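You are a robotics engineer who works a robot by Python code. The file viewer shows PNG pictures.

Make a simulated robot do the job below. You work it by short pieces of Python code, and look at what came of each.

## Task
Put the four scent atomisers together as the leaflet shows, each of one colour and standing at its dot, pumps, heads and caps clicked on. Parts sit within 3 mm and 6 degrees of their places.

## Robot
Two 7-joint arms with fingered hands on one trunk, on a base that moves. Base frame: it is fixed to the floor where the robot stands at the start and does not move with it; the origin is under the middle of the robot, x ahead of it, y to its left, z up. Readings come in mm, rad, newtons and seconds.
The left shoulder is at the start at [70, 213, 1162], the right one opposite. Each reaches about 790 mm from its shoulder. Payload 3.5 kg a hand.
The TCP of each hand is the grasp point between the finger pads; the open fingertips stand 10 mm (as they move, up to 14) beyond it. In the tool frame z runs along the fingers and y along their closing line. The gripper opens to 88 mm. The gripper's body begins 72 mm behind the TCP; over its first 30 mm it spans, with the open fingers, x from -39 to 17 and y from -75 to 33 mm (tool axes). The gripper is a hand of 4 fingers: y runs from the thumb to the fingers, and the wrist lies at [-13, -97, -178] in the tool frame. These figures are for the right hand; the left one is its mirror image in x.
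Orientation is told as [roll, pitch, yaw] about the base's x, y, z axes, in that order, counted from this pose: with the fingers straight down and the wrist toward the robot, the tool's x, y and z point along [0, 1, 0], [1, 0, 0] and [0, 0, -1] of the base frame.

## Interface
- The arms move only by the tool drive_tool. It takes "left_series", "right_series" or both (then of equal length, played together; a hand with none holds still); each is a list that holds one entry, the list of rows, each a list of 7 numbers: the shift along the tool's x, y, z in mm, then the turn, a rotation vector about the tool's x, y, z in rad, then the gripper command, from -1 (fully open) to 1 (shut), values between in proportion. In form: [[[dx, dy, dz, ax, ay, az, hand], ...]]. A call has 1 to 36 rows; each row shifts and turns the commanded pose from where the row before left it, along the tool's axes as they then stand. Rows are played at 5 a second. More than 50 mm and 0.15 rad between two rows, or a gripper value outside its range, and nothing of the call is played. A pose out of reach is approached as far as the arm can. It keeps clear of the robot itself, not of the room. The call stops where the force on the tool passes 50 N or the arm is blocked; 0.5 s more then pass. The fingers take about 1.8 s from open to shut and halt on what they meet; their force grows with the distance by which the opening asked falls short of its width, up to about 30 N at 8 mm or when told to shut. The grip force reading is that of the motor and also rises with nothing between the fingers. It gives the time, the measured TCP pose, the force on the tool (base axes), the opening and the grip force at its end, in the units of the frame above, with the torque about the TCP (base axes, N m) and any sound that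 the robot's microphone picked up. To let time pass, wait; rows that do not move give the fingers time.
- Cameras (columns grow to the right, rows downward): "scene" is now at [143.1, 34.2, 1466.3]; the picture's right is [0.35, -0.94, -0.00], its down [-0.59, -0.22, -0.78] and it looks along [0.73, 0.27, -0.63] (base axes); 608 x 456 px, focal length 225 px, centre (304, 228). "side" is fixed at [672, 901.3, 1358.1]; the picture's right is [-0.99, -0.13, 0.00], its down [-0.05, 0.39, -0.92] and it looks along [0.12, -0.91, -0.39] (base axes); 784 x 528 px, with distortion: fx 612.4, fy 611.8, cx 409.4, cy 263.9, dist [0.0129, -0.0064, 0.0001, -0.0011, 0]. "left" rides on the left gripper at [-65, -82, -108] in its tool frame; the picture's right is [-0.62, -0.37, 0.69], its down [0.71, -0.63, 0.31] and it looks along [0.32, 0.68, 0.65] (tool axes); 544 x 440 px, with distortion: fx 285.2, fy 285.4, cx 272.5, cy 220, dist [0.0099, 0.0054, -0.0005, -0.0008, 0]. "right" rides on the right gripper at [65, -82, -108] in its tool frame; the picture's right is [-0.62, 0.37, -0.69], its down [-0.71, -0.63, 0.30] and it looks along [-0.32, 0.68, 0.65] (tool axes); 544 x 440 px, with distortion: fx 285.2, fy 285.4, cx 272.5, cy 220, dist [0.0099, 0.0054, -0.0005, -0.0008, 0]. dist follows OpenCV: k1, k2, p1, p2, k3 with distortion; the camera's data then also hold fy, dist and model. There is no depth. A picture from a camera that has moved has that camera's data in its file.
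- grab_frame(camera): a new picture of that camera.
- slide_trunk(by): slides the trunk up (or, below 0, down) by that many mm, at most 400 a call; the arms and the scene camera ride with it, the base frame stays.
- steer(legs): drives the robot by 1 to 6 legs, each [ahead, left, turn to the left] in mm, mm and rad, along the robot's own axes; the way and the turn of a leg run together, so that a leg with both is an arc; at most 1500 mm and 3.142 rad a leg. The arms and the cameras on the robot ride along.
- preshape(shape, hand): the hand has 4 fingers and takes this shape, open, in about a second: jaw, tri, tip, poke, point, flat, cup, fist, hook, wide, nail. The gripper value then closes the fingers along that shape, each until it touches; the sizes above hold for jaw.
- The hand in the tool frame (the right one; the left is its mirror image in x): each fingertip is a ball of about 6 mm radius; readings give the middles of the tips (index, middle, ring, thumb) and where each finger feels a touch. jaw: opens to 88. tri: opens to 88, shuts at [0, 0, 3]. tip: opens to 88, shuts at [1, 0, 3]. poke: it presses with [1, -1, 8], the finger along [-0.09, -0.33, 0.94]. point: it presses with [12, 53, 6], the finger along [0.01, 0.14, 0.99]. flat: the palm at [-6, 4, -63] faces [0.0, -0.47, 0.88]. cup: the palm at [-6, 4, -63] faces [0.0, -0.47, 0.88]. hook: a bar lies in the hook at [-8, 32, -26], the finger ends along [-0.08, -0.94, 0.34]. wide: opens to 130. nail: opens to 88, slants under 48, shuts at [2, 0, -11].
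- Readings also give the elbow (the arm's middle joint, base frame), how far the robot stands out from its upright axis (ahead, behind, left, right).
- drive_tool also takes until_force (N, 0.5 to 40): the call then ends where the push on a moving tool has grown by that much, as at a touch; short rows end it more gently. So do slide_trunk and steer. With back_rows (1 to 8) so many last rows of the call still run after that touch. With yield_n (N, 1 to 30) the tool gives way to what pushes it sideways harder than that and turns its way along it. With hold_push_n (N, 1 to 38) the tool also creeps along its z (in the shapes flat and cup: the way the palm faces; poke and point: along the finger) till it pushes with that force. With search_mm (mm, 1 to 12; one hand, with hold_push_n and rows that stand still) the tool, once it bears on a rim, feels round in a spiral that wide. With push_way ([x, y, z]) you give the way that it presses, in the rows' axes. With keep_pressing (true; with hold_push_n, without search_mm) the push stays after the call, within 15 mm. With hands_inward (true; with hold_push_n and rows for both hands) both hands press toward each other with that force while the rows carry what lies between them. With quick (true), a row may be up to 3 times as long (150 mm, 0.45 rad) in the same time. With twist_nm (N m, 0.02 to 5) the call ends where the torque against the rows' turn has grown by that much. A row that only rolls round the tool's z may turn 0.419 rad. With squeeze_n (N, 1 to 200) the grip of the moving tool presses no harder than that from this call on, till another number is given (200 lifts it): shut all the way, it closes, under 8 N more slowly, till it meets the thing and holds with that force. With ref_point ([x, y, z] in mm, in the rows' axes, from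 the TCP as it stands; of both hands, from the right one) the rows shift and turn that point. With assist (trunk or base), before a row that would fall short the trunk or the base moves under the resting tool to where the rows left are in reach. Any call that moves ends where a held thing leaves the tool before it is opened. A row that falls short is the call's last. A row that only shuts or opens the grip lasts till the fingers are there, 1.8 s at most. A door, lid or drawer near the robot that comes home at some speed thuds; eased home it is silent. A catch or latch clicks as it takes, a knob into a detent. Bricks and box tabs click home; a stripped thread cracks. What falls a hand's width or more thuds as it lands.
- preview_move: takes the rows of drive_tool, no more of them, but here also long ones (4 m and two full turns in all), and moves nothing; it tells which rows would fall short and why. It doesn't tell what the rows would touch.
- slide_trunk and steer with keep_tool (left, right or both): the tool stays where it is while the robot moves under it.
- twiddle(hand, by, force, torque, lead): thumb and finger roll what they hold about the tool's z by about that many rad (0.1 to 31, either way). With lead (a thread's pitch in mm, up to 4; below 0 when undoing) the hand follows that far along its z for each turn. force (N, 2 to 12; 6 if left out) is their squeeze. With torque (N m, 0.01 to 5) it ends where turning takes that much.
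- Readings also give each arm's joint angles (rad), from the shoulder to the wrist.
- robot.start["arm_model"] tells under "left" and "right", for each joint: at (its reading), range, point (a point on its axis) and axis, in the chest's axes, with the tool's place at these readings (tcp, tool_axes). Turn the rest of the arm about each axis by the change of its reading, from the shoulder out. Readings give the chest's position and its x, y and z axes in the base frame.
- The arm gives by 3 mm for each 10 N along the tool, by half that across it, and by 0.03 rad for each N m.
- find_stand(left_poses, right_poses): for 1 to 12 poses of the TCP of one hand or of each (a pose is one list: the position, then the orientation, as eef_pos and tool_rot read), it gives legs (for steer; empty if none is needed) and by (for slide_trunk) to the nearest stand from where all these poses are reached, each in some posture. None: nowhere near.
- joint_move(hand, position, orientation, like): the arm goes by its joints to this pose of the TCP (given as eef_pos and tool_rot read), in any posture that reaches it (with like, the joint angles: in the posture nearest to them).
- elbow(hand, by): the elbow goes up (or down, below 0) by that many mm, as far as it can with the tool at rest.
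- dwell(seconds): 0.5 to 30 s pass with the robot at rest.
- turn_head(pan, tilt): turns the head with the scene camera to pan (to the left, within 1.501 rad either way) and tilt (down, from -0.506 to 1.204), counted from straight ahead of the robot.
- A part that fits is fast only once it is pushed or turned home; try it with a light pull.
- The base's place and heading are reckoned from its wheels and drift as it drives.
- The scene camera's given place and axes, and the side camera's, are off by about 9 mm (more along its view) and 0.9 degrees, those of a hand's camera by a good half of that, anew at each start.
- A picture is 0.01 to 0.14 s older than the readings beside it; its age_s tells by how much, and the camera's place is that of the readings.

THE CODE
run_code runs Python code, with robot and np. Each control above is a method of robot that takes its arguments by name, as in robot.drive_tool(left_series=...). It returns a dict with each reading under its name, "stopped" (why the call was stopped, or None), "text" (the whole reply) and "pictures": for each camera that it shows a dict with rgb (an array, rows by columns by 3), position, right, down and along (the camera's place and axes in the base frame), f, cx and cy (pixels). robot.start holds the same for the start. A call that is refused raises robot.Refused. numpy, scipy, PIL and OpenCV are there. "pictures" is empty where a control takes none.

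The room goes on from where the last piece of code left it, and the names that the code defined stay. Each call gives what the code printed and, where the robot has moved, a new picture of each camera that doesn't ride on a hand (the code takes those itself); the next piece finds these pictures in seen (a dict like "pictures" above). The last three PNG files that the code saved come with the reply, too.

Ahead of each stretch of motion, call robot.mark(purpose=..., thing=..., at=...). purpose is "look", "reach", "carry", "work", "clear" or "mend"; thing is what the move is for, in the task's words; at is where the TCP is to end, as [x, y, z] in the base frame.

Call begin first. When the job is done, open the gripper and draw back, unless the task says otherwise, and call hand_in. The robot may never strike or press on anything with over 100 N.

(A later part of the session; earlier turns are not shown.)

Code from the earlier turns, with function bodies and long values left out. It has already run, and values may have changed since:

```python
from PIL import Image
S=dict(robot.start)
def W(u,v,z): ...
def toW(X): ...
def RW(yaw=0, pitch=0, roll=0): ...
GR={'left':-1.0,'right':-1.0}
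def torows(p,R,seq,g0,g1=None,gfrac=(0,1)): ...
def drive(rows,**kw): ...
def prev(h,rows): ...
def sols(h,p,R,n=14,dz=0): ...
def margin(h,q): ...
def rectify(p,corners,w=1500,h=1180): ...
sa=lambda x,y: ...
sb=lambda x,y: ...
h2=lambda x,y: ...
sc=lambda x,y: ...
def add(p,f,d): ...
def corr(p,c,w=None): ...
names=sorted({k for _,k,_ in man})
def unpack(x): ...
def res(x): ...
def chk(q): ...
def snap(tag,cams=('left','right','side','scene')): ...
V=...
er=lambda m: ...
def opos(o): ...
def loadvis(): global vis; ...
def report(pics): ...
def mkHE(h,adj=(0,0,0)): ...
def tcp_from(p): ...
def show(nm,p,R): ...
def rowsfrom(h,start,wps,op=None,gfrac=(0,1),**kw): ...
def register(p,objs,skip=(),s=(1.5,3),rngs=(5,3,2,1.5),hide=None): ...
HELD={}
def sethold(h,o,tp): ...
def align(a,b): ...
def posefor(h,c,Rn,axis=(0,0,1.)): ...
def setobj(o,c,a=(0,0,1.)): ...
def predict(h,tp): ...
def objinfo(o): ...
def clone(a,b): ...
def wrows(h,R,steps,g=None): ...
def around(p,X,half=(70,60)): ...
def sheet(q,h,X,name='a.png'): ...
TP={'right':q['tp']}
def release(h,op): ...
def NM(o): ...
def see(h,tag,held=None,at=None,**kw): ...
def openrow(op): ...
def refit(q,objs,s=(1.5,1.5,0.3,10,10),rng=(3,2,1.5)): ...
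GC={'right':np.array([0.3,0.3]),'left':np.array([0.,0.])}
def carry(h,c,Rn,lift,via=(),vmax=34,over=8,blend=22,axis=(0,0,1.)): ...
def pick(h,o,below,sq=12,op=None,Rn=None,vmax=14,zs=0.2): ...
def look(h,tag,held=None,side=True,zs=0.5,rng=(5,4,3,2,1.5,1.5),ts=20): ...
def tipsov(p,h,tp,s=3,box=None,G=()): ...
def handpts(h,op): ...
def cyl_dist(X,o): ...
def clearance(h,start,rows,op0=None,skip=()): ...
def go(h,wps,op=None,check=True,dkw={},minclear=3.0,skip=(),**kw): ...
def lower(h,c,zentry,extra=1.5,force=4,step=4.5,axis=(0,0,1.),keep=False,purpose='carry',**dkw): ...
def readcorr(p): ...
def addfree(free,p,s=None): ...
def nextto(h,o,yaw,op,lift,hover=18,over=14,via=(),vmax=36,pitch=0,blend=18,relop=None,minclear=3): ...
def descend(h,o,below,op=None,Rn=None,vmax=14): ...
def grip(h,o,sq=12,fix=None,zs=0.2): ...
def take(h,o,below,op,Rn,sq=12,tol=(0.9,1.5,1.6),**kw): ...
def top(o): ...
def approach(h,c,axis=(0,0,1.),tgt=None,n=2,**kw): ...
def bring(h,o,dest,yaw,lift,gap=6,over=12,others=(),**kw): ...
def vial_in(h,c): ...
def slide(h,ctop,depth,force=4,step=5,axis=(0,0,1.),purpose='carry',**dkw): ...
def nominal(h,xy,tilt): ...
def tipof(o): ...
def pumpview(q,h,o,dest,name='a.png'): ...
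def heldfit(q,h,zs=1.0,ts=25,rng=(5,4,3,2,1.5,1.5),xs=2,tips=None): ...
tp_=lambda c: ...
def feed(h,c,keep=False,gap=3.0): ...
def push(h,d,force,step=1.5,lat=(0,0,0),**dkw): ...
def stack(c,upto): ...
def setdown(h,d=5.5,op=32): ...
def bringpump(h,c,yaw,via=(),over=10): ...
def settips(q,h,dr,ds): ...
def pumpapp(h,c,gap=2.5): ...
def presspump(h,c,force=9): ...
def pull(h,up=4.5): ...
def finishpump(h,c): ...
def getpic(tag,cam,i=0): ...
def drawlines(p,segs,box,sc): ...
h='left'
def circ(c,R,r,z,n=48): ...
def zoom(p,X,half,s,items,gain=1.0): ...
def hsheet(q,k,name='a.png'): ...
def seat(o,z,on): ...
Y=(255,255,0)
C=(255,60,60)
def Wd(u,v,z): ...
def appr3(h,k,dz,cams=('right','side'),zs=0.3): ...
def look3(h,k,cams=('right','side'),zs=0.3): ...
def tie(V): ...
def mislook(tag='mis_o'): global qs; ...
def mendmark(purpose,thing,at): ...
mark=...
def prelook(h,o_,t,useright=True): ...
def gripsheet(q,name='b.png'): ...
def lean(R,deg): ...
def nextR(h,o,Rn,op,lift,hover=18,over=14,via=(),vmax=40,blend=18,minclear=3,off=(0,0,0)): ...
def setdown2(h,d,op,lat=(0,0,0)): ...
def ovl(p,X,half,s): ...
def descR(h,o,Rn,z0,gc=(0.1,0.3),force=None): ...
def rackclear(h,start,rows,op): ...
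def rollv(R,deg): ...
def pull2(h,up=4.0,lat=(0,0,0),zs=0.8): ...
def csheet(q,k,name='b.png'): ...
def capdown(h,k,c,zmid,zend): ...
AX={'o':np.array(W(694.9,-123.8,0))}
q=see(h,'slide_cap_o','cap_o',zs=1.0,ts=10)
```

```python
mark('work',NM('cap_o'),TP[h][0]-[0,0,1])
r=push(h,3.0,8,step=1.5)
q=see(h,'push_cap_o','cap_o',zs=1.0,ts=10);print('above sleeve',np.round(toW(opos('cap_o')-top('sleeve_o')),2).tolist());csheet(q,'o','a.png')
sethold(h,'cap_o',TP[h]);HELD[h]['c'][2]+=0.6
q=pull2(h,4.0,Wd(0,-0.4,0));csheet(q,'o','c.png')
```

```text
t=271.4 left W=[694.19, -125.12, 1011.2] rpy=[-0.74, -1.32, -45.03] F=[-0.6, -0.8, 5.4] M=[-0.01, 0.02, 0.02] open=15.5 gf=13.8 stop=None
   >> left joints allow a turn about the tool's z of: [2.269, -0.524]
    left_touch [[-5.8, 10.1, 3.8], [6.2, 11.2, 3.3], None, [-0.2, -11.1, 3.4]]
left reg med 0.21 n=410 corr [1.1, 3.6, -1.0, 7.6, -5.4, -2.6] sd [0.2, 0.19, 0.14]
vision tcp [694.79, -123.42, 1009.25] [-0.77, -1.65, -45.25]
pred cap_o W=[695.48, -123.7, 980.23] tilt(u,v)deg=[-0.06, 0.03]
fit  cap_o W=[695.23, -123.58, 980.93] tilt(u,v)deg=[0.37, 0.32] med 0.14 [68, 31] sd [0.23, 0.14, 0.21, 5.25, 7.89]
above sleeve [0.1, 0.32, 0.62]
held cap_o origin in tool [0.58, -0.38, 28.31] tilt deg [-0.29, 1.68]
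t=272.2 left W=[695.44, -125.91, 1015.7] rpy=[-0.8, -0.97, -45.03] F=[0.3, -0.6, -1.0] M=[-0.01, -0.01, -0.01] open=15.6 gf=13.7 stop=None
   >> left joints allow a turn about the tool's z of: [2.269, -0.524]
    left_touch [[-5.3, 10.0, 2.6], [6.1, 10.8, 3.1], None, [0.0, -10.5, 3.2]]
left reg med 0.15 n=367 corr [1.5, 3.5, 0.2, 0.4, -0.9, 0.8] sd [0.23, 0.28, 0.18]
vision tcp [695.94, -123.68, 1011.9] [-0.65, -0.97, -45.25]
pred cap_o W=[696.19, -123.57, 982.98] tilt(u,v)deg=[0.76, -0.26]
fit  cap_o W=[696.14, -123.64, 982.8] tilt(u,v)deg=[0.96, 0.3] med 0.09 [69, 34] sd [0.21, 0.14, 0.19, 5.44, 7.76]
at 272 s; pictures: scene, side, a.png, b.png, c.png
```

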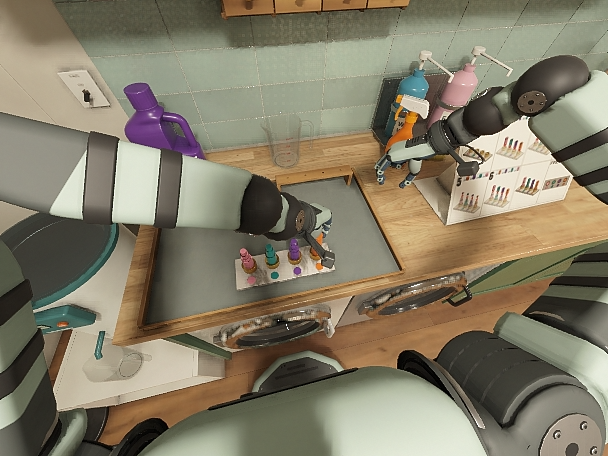

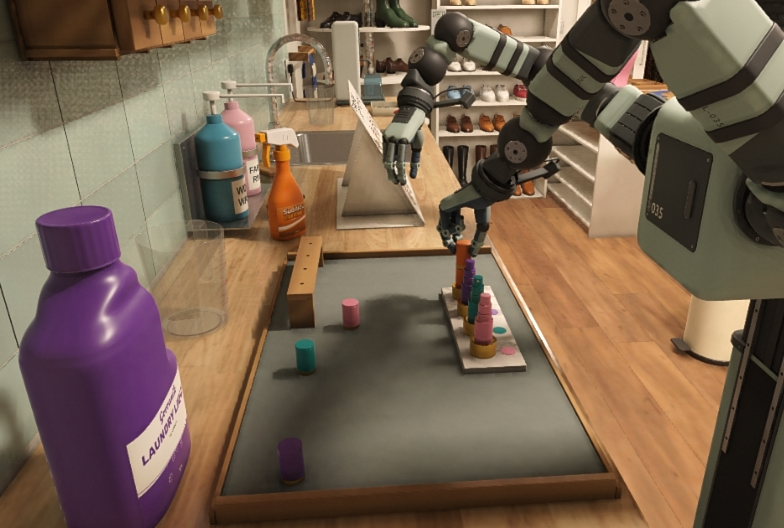

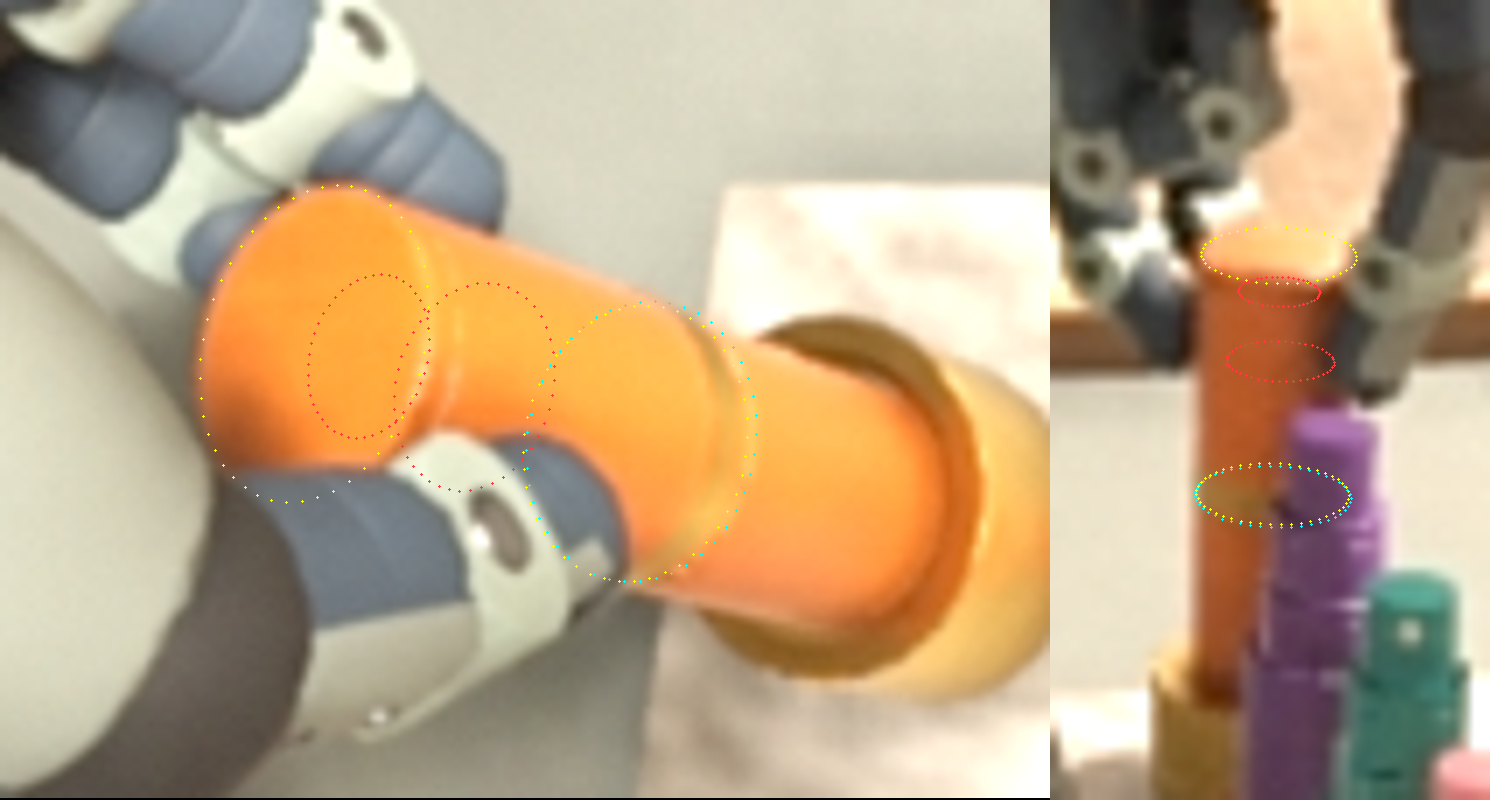

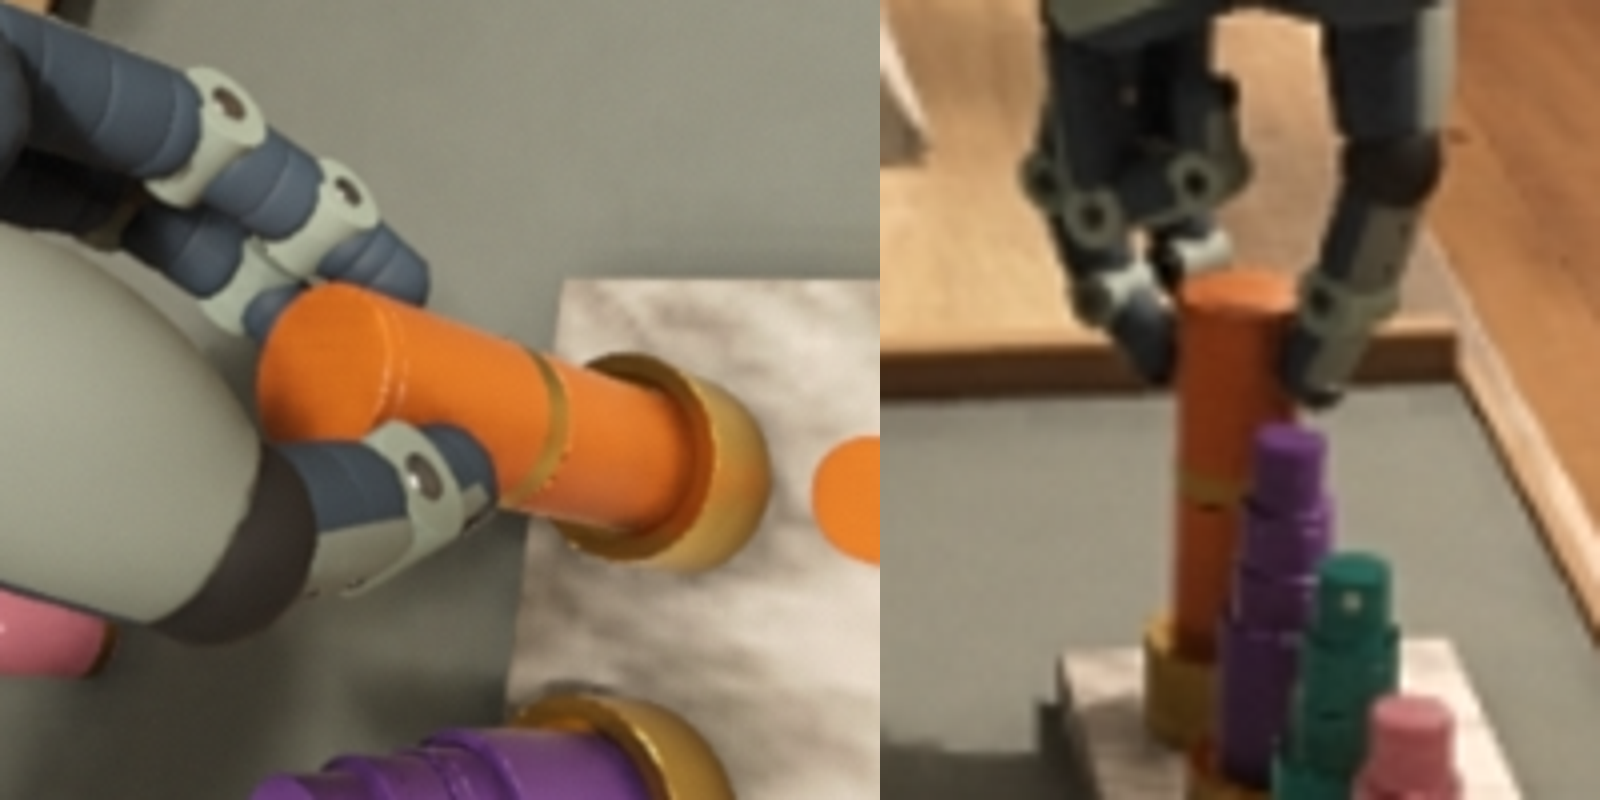

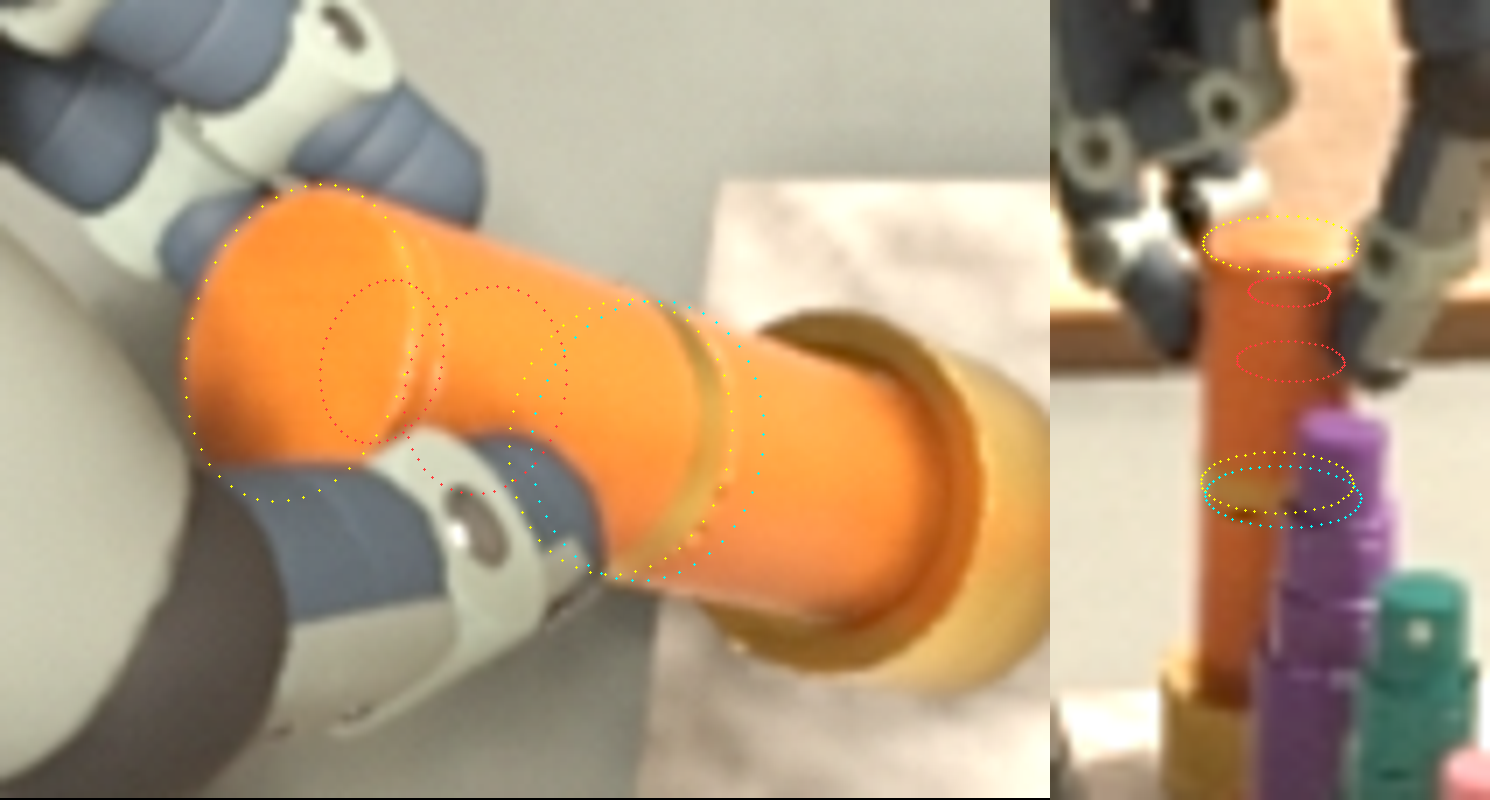

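```python
p=snap('pull_cap_o_r',('right',))['right'];register(p,names,['cap_o','sleeve_o','vial_o','pump_o','head_o'])
it=[('cap_o',V['ca_r'],0,Y),('sleeve_o',V['sl_r'],V['sl_h'],(0,255,255))]
a=zoom(p,top('sleeve_o')+[0,0,0],(35,35),10,it,1.1);b=zoom(p,top('sleeve_o')+[0,0,0],(35,35),10,[],1.1)
im=Image.new('RGB',(1400,700));im.paste(a,(0,0));im.paste(b,(700,0));im.save('a.png')
```

```text
right reg med 0.14 n=217 corr [0.8, 0.1, 0.4, -0.6, -1.0, 1.1] sd [0.46, 0.38, 0.28]
at 272 s; pictures: a.png
```

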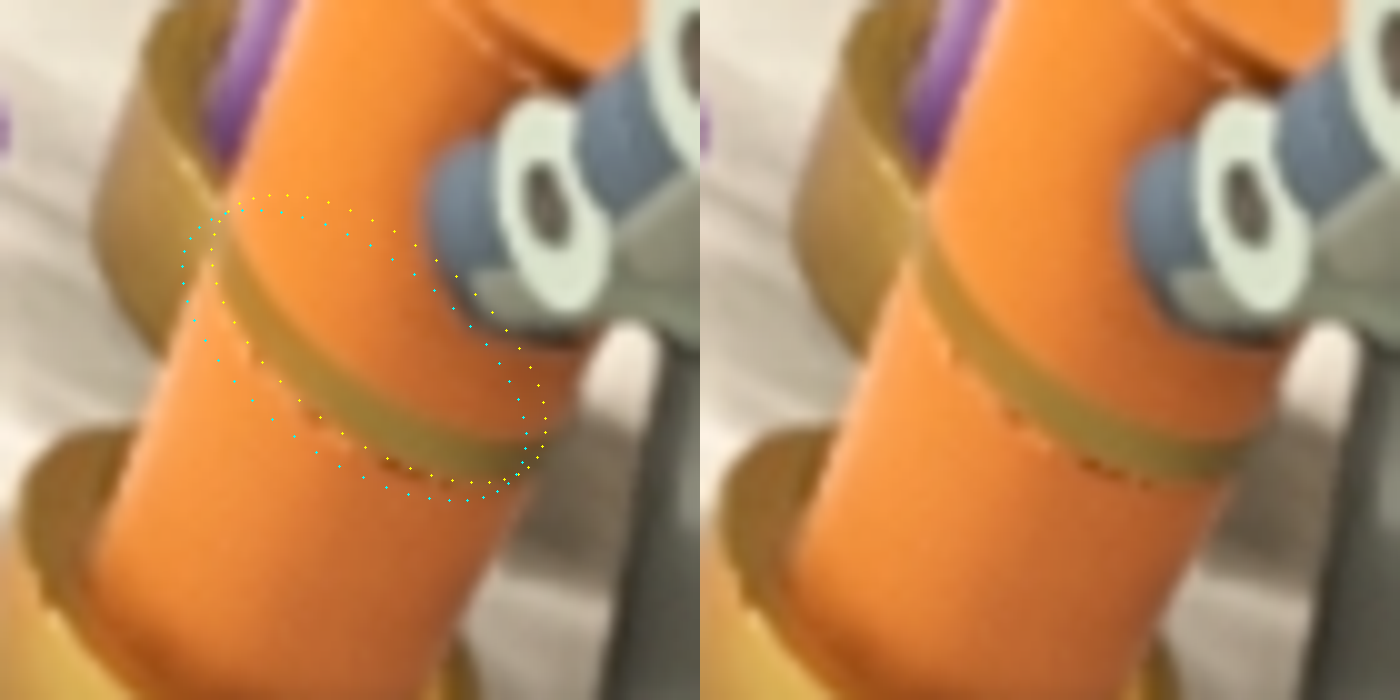

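```python
def settle(k,u,v):
    for kd,z in(('sleeve',931.02),('vial',934.7),('pump',991.5),('head',1002.9),('cap',980.8)): setobj(kd+'_'+k,W(u,v,z))
setdown2(h,3.6,36,Wd(-0.5,-0.6,0));settle('o',695.6,-124.2)
q=nextR(h,'cap_u',RW(-45),38,lift=46,hover=17,over=22,via=[(W(790,20,1055),None)],vmax=44,blend=22)
refit(q,['cap_u'],s=(1.5,1.5,0.05,0.5,0.5));sheet(q,h,opos('cap_u')+[0,0,30]);print(S['left_fingertips'])
```

```text
t=272.9 left W=[695.42, -126.01, 1012.3] rpy=[-0.74, -1.09, -45.09] F=[-0.3, -0.7, 0.4] M=[0.01, 0.07, 0.0] open=15.6 gf=14.4 stop=None
   >> left joints allow a turn about the tool's z of: [2.269, -0.524]
    left_touch [[-6.4, 9.8, 2.7], [6.2, 11.4, 3.0], None, [-0.3, -11.0, 2.8]]
t=274.6 left W=[695.35, -125.89, 1012.2] rpy=[-0.74, -1.09, -45.09] F=[0.4, -0.8, -0.1] M=[0.0, 0.01, 0.0] open=35.2 gf=0.0 stop=None
   >> left joints allow a turn about the tool's z of: [2.269, -0.524]
clear [(5.8, 'cap_o', 1), (11.0, 'pump_o', 1), (11.3, 'head_o', 1), (12.8, 'cap_u', 14)]
t=278.3 left W=[922.11, 242.42, 978.0] rpy=[-0.06, 0.0, -44.98] F=[-0.9, 0.4, -0.2] M=[0.01, 0.0, 0.01] open=36.5 gf=0.0 stop=None
   >> left joints allow a turn about the tool's z of: [0.873, -2.094]
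left reg med 0.13 n=157 corr [0.7, 3.7, -0.1, 4.4, 0.1, -0.1] sd [0.6, 0.47, 0.44]
vision tcp [923.89, 244.58, 975.93] [-0.04, -0.16, -45.35]
target     [925.28, 244.44, 977.28] [0.0, 0.0, -45.0]
refit cap_u W=[925.32, 244.23, 920.94] tilt(u,v)deg=[0.0, -0.0] [84, 62]
[[-7.2, 24.6, 3.7], [7.6, 24.2, 3.5], [20.8, -5.6, -46.9], [0.6, -24.9, 3.5]]
at 278 s; pictures: scene, side, a.png
```

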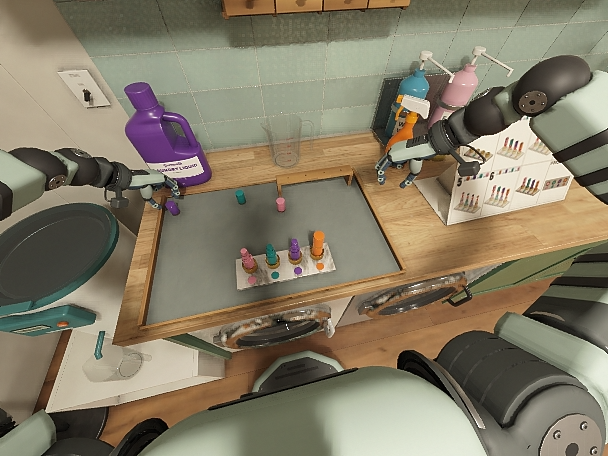

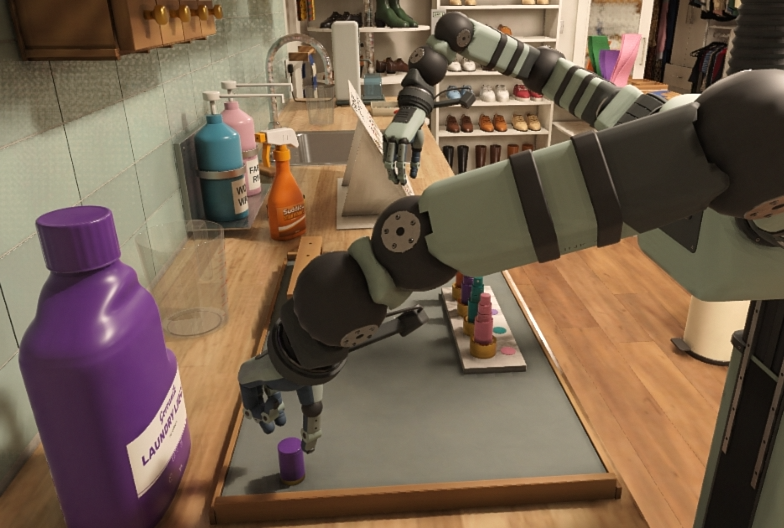

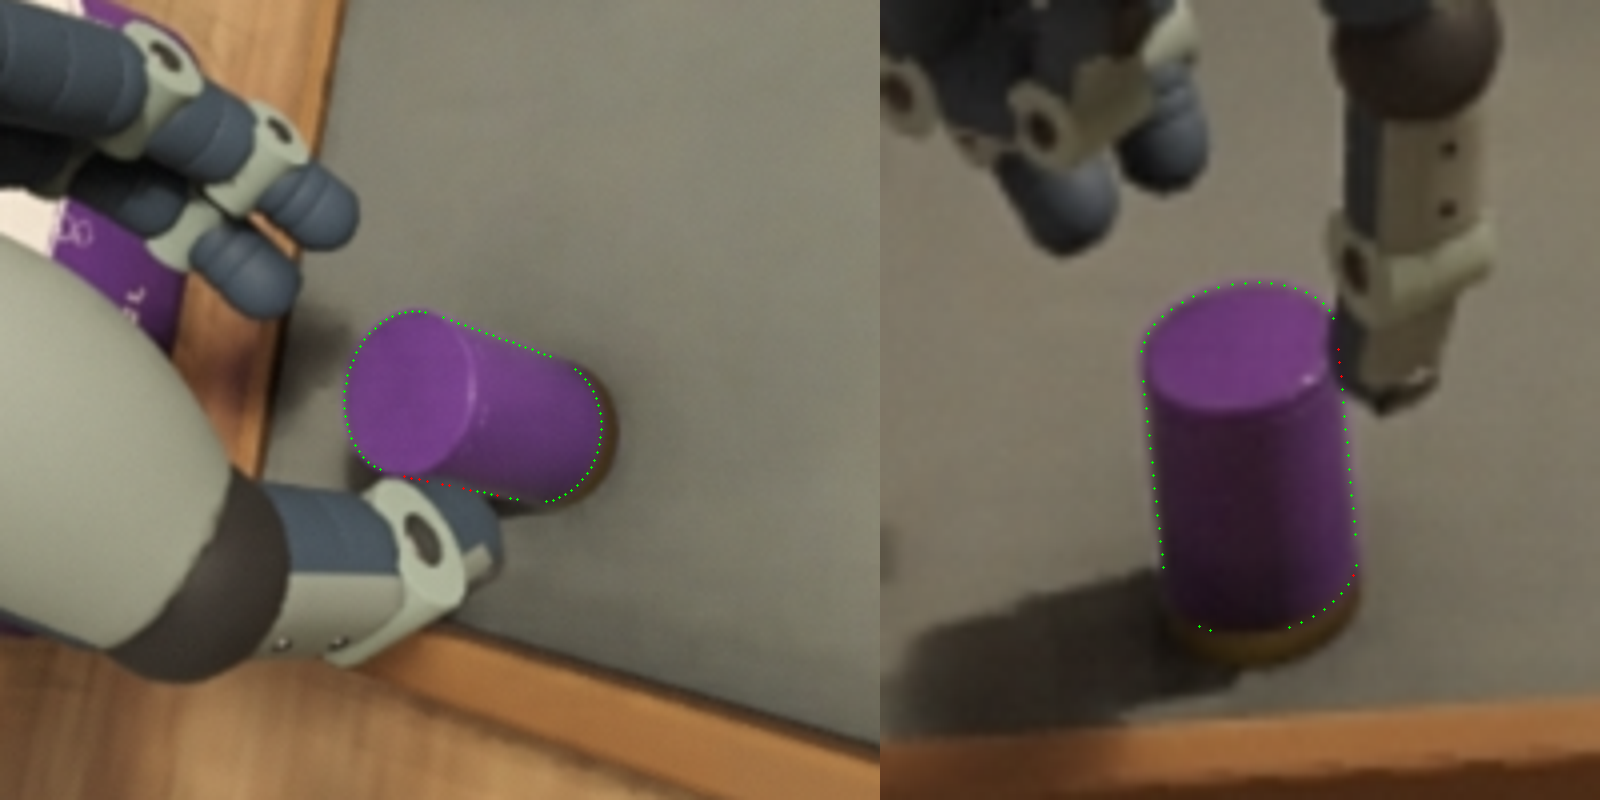

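```python
GC['left']=np.array([0.2,-0.5])
q=take(h,'cap_u',11,None,RW(-45),sq=14,tol=(1.1,1.6,2.5))
```

```text
t=279.2 left W=[923.88, 242.12, 952.9] rpy=[0.0, 0.06, -44.58] F=[-0.8, 0.6, 0.2] M=[0.02, -0.02, 0.0] open=36.5 gf=0.0 stop=None
   >> left joints allow a turn about the tool's z of: [0.873, -2.094]
left reg med 0.10 n=131 corr [-1.6, 1.3, -0.5, 6.6, -0.1, 0.8] sd [0.57, 0.39, 0.41]
vision tcp [925.05, 242.34, 952.15] [-0.09, -0.09, -44.92]
left to go (tool) [1.33, -0.65, 2.86]
t=281.3 left W=[923.63, 242.79, 948.9] rpy=[0.0, 0.06, -44.58] F=[-0.3, 1.1, -0.5] M=[0.01, 0.02, 0.0] open=16.2 gf=9.8 stop=None
   >> left joints allow a turn about the tool's z of: [0.873, -2.094]
    left_touch [[-6.0, 8.8, 3.2], [5.0, 9.9, 3.1], None, [-0.3, -12.1, 1.8]]
left reg med 0.09 n=43 corr [-0.0, 0.8, -1.2, -0.0, -0.2, -1.1] sd [0.97, 1.18, 1.54]
vision tcp [924.57, 242.77, 947.96] [-0.02, 0.13, -44.58]
moved [-1.03, -0.33, -0.1] cap_u W=[924.29, 243.9, 920.84] tilt(u,v)deg=[1.77, -0.22] [[-7.3, 12.2, 1.8], [7.5, 13.2, 3.0], [20.9, -5.5, -50.2], [-0.3, -17.1, 1.8]]
held cap_u origin in tool [0.62, -0.94, 27.12] tilt deg [1.07, 1.28]
at 281 s; pictures: scene, side, b.png
```

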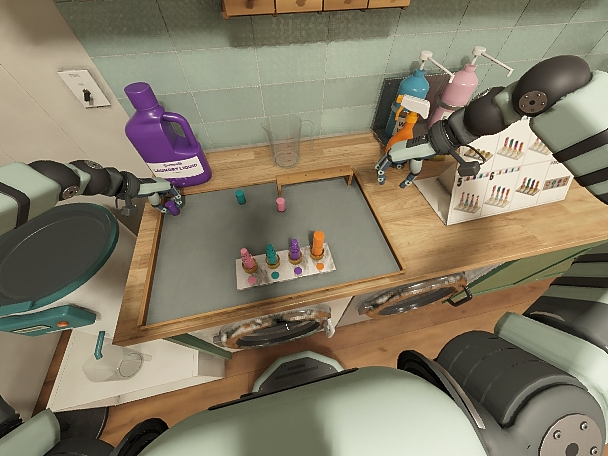

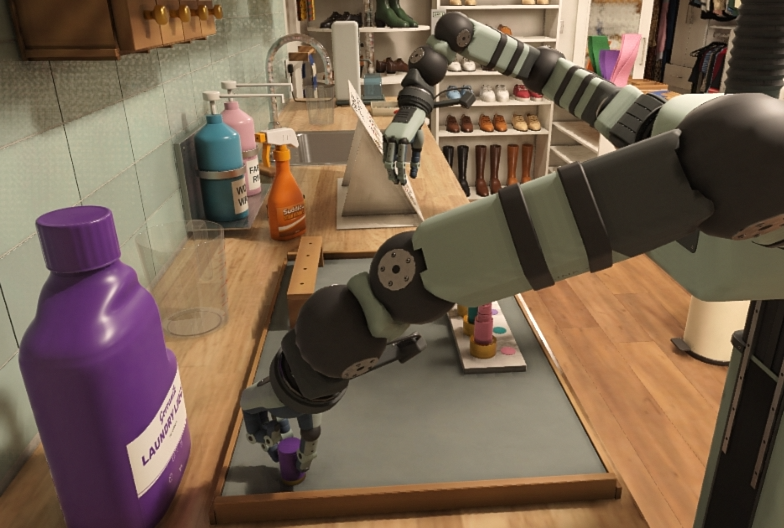

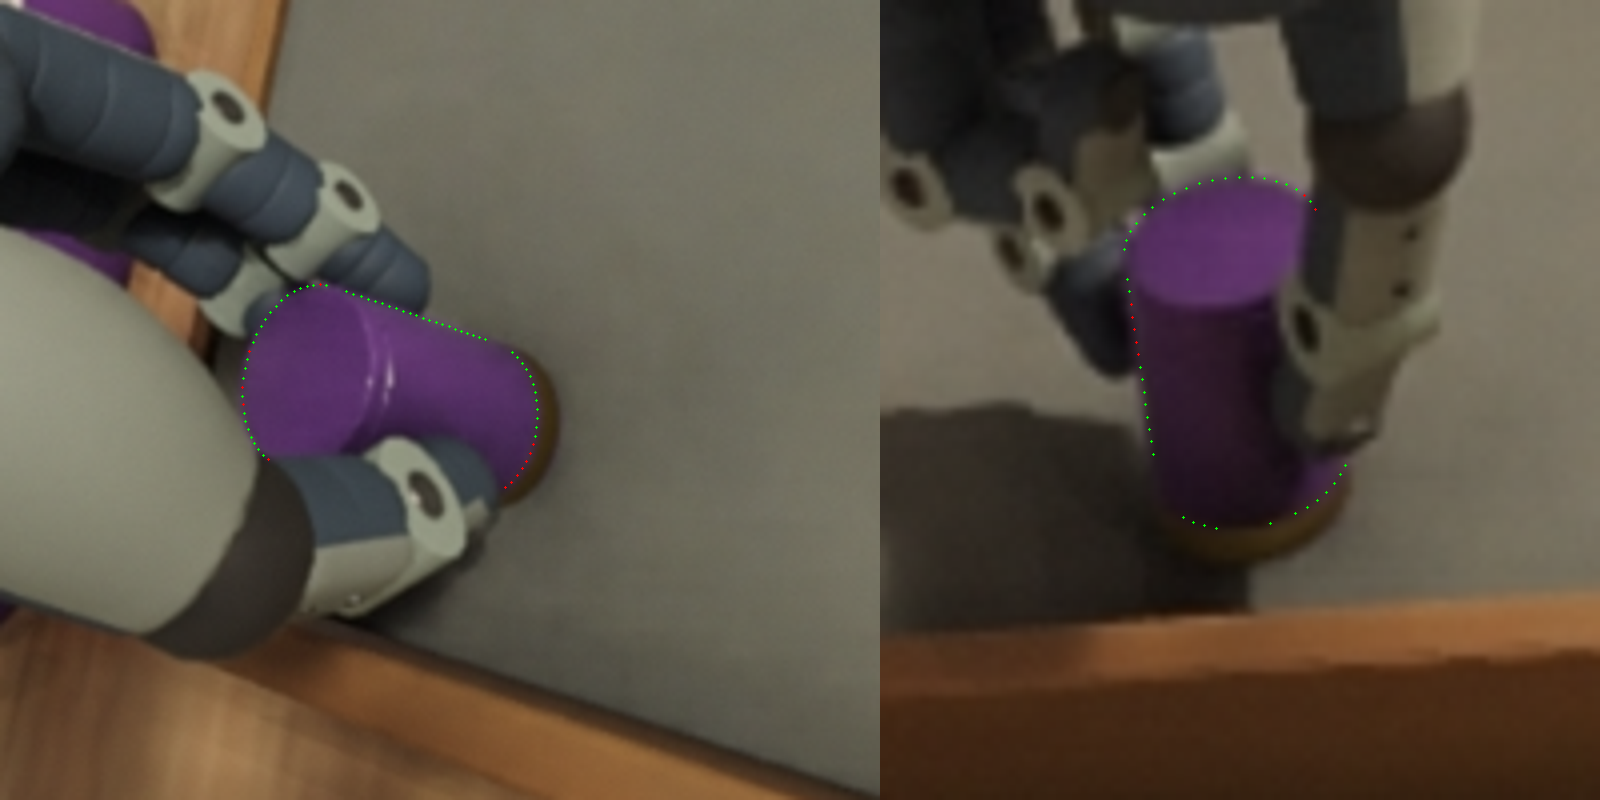

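```python
nominal(h,(0.5,-0.4),(0,1.2))
q=bring(h,'cap_u','head_u',-45,lift=70,gap=6,over=16,others=('pump_u','sleeve_u'),via=[(W(765,-5,1064),None)])
csheet(q,'u')
```

```text
clear [(8.1, 'head_u', 14), (14.9, 'pump_u', 14), (22.5, 'vial_u', 14), (31.0, 'cap_o', 14)]
t=284.5 left W=[693.62, -70.86, 1048.3] rpy=[0.34, -1.03, -45.21] F=[-0.4, -0.3, 0.3] M=[0.03, 0.01, 0.0] open=14.1 gf=10.0 stop=None
   >> left joints allow a turn about the tool's z of: [2.618, -1.047]
    left_touch [[-5.4, 8.3, 3.6], [5.7, 10.0, 3.7], None, [0.8, -13.2, 2.7]]
target     [695.76, -69.06, 1047.38] [0.32, -1.22, -45.0]
left reg med 0.28 n=563 corr [-0.7, 1.9, -1.1, 0.7, -1.1, 1.4] sd [0.26, 0.28, 0.17]
vision tcp [694.82, -68.44, 1047.99] [0.44, -1.12, -45.33]
pred cap_u W=[695.27, -67.8, 1020.86] tilt(u,v)deg=[-0.02, -0.16]
fit  cap_u W=[693.9, -67.54, 1021.45] tilt(u,v)deg=[0.72, -0.03] med 0.17 [68, 40] sd [0.23, 0.17, 0.18, 6.92, 11.24]
off target [-2.3, 0.96, 1.19]
refit head_u W=[696.62, -68.58, 1002.9] tilt(u,v)deg=[0.0, -0.0] [0, 5]
refit pump_u W=[696.57, -68.75, 991.5] tilt(u,v)deg=[0.0, -0.01] [10, 8]
refit sleeve_u W=[696.1, -68.49, 931.02] tilt(u,v)deg=[0.0, 0.04] [24, 8]
fit  cap_u W=[693.73, -67.28, 1021.46] tilt(u,v)deg=[0.55, 0.14] med 0.15 [68, 40] sd [0.23, 0.17, 0.18, 6.88, 10.96]
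off [-2.89, 1.29, 7.2]
at 284 s; pictures: scene, side, a.png, b.png
```

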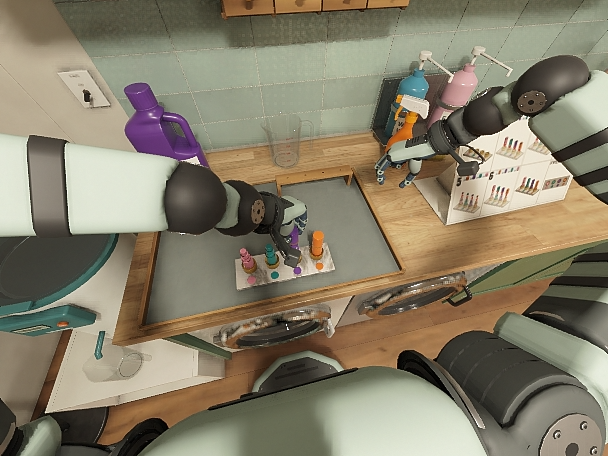

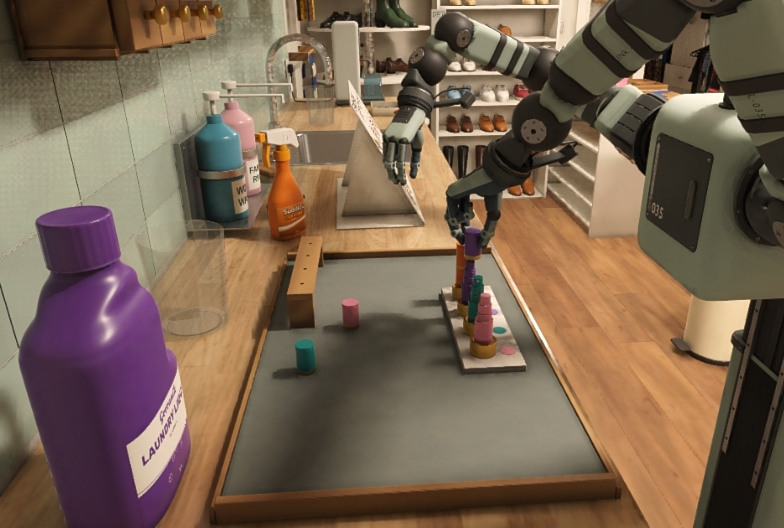

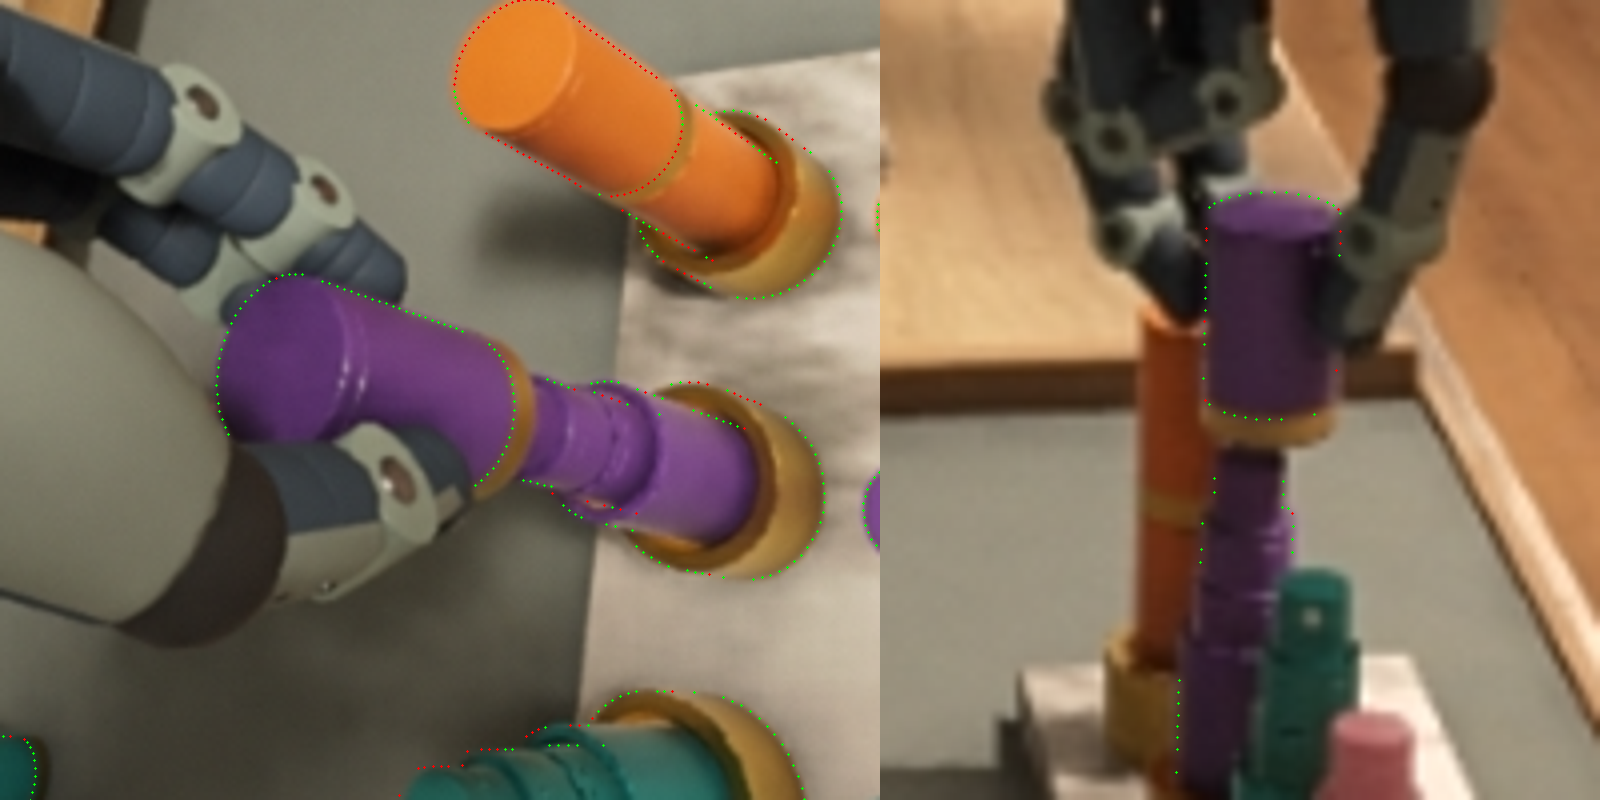

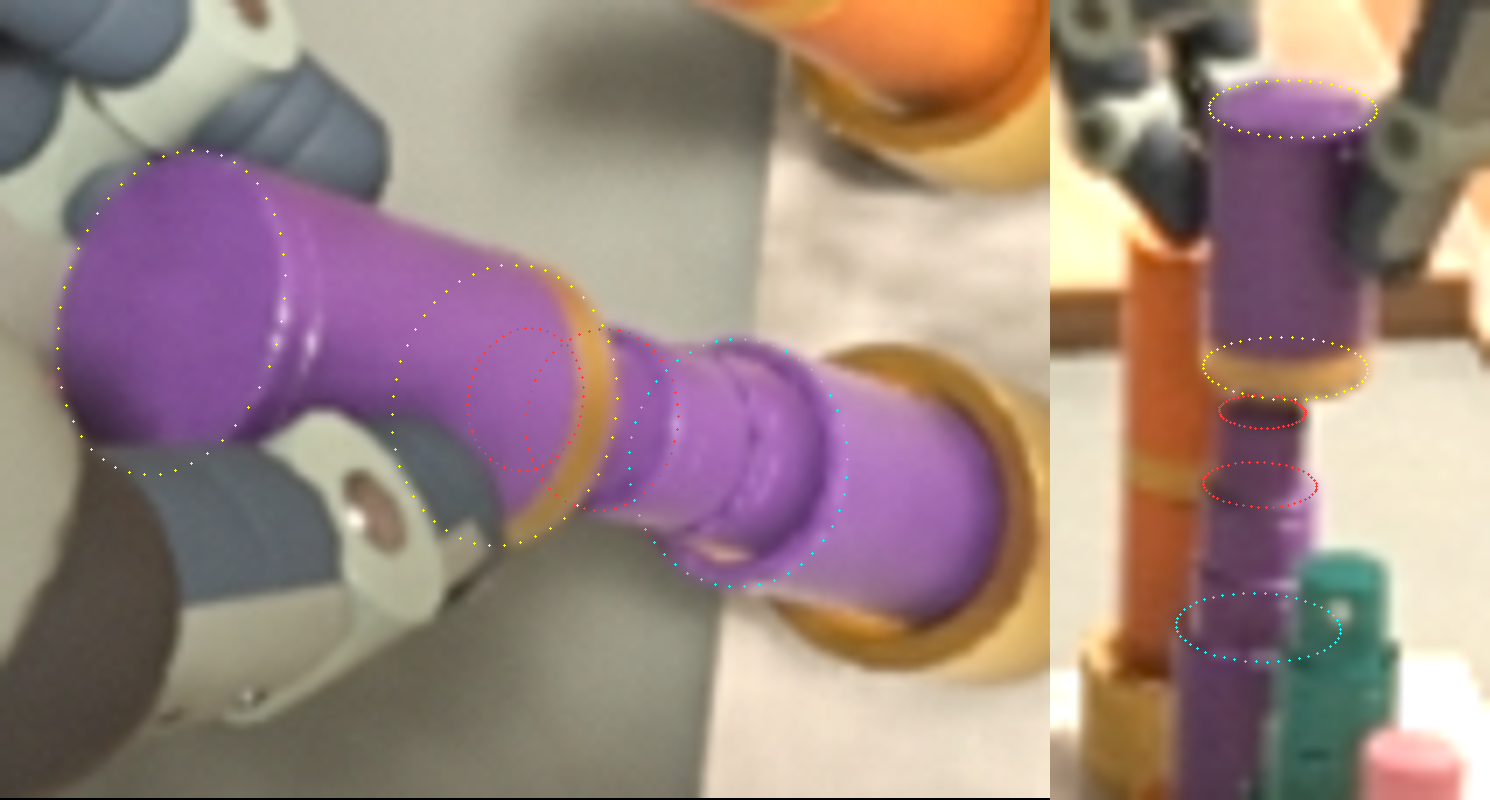

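```python
refit(q,['cap_o','sleeve_o','head_t','pump_t','pump_u','sleeve_u','vial_u'],s=(0.8,0.8,0.3,6,6));heldfit(q,h,0.5,20)
AX['u']=0.6*opos('pump_u')+0.4*opos('sleeve_u');print(np.round(toW(AX['u']),2))
q=capdown(h,'u',AX['u'],1017.5,1005)
```

```text
refit cap_o W=[695.71, -125.24, 981.0] tilt(u,v)deg=[0.17, -0.06] [87, 21]
refit sleeve_o W=[695.42, -124.76, 931.02] tilt(u,v)deg=[-0.05, -0.02] [31, 14]
refit head_t W=[695.6, -12.72, 1002.88] tilt(u,v)deg=[-0.01, -0.01] [28, 19]
refit pump_t W=[695.8, -12.77, 991.48] tilt(u,v)deg=[-0.03, -0.0] [13, 10]
refit pump_u W=[696.62, -69.09, 991.47] tilt(u,v)deg=[-0.0, -0.02] [10, 9]
refit sleeve_u W=[696.07, -68.72, 931.05] tilt(u,v)deg=[0.02, 0.04] [26, 8]
refit vial_u W=[696.33, -68.61, 934.7] tilt(u,v)deg=[0.02, -0.03] [11, 2]
fit  cap_u W=[693.71, -67.7, 1021.54] tilt(u,v)deg=[0.81, -0.16] med 0.18 [69, 40] sd [0.24, 0.17, 0.18, 6.9, 11.44]
[696.4 -68.9 967.3]
held cap_u origin in tool [-0.17, -1.75, 26.7] tilt deg [1.02, 1.82]
t=285.9 left W=[697.02, -69.89, 1033.7] rpy=[0.97, -1.72, -45.26] F=[0.5, 0.4, -0.2] M=[0.01, -0.03, 0.02] open=14.1 gf=9.7 stop=None
   >> left joints allow a turn about the tool's z of: [2.443, -1.047]
    left_touch [[-5.7, 7.3, 3.4], [5.0, 10.1, 3.3], None, [0.8, -13.8, 2.7]]
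left reg med 0.13 n=594 corr [0.9, 2.1, -1.7, 0.3, -1.8, 1.9] sd [0.16, 0.19, 0.12]
vision tcp [697.55, -69.29, 1031.75] [0.99, -1.68, -45.38]
pred cap_u W=[697.08, -68.4, 1005.01] tilt(u,v)deg=[0.12, -0.08]
fit  cap_u W=[696.91, -68.39, 1005.19] tilt(u,v)deg=[0.29, -0.05] med 0.10 [70, 38] sd [0.19, 0.15, 0.17, 5.98, 7.95]
off axis [0.52, 0.55, 1005.19]
at 286 s; pictures: scene, side, b.png
```

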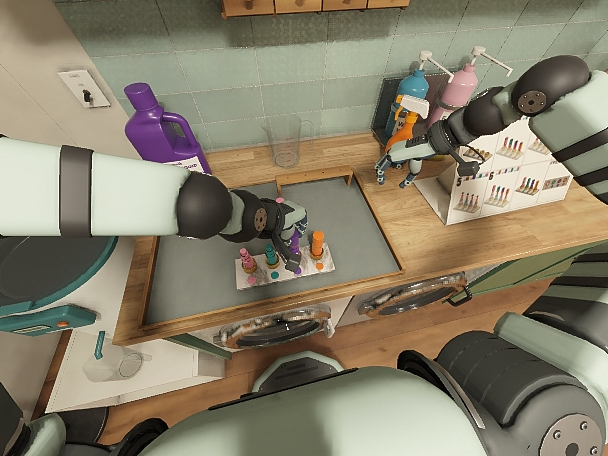

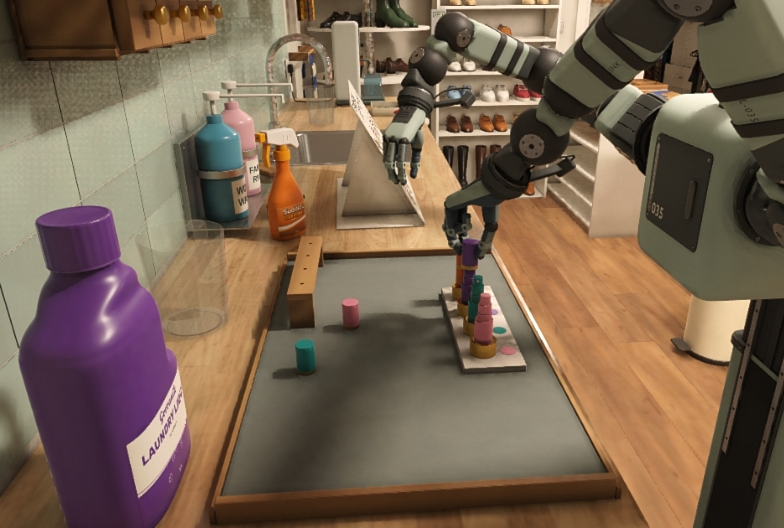

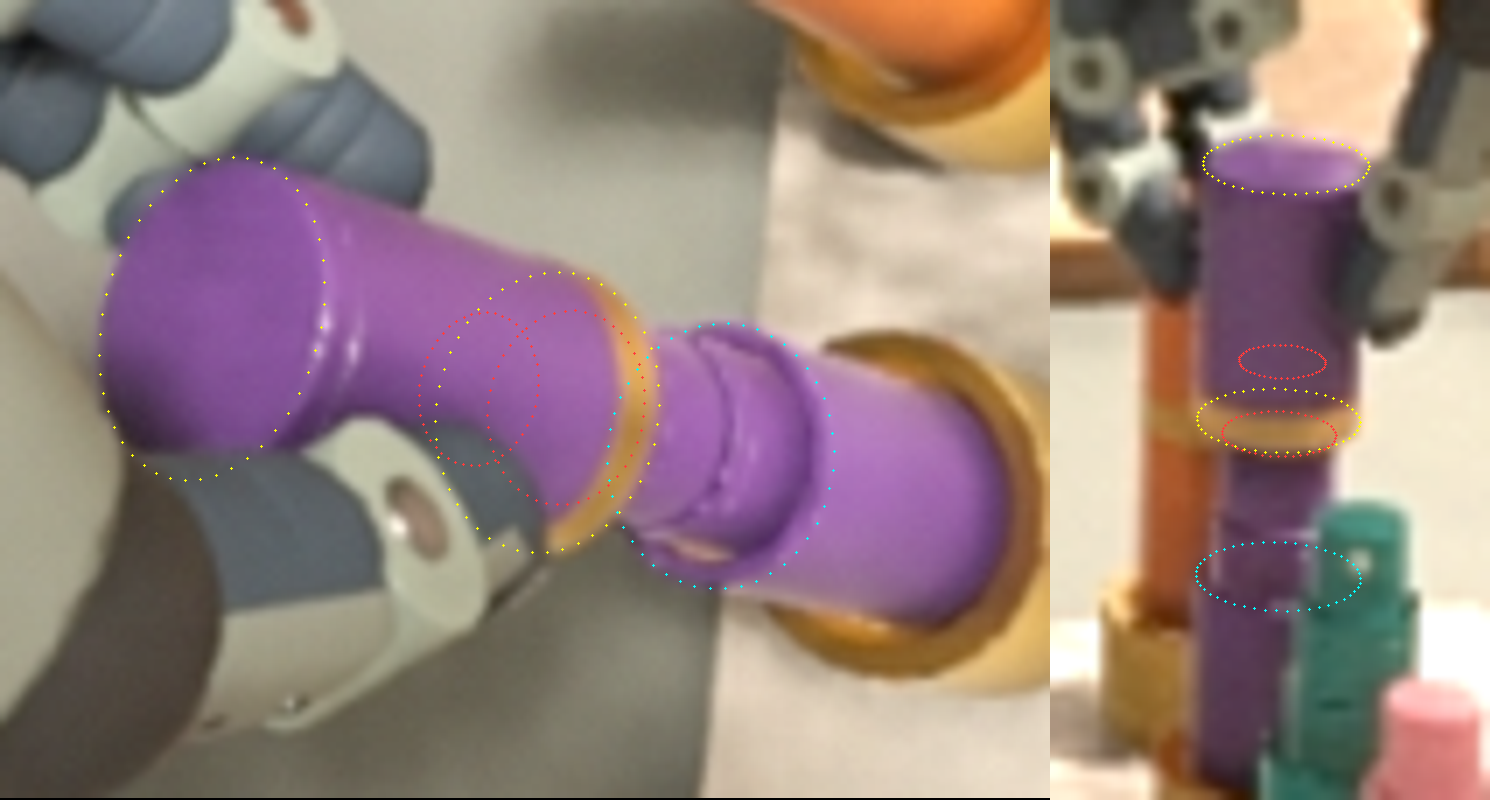

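```python
def cappress(h,k,force=8):
    o_='cap_'+k;c=opos(o_);e=AX[k]-c;e[2]=0;d=c[2]-980.9;mark('work',NM(o_),TP[h][0]+e-[0,0,d])
    n=int(np.ceil((d-3)/3.6));steps=[e+[0,0,-0.8]]+[[0,0,-(d-2.8)/n]]*n+[[0,0,-1.6]]*3
    r=drive({h:wrows(h,TP[h][1],steps)},until_force=force)
    q=see(h,'push_'+o_,o_,zs=1.0,ts=10);print('above sleeve',np.round(toW(opos(o_)-top('sleeve_'+k)),2).tolist());csheet(q,k);return q
q=cappress(h,'u')
```

```text
t=288.4 left W=[696.72, -70.74, 1010.0] rpy=[0.74, -1.72, -45.15] F=[-0.7, 0.5, 4.6] M=[-0.03, 0.01, 0.04] open=15.5 gf=14.0 stop=None
   >> left joints allow a turn about the tool's z of: [2.443, -0.873] | heard: snap
    left_touch [[-5.3, 8.7, 2.5], [6.6, 10.0, 4.8], None, [-0.8, -12.0, 1.6]]
left reg med 0.16 n=617 corr [1.2, 2.3, -0.3, 0.0, -2.1, 1.3] sd [0.14, 0.17, 0.09]
vision tcp [698.17, -69.53, 1006.44] [0.96, -1.75, -45.36]
pred cap_u W=[697.71, -68.68, 979.7] tilt(u,v)deg=[0.1, -0.01]
fit  cap_u W=[696.93, -68.66, 981.16] tilt(u,v)deg=[0.37, -0.19] med 0.16 [66, 35] sd [0.23, 0.15, 0.21, 6.04, 8.37]
above sleeve [0.84, 0.03, 0.81]
at 288 s; pictures: scene, side, b.png
```

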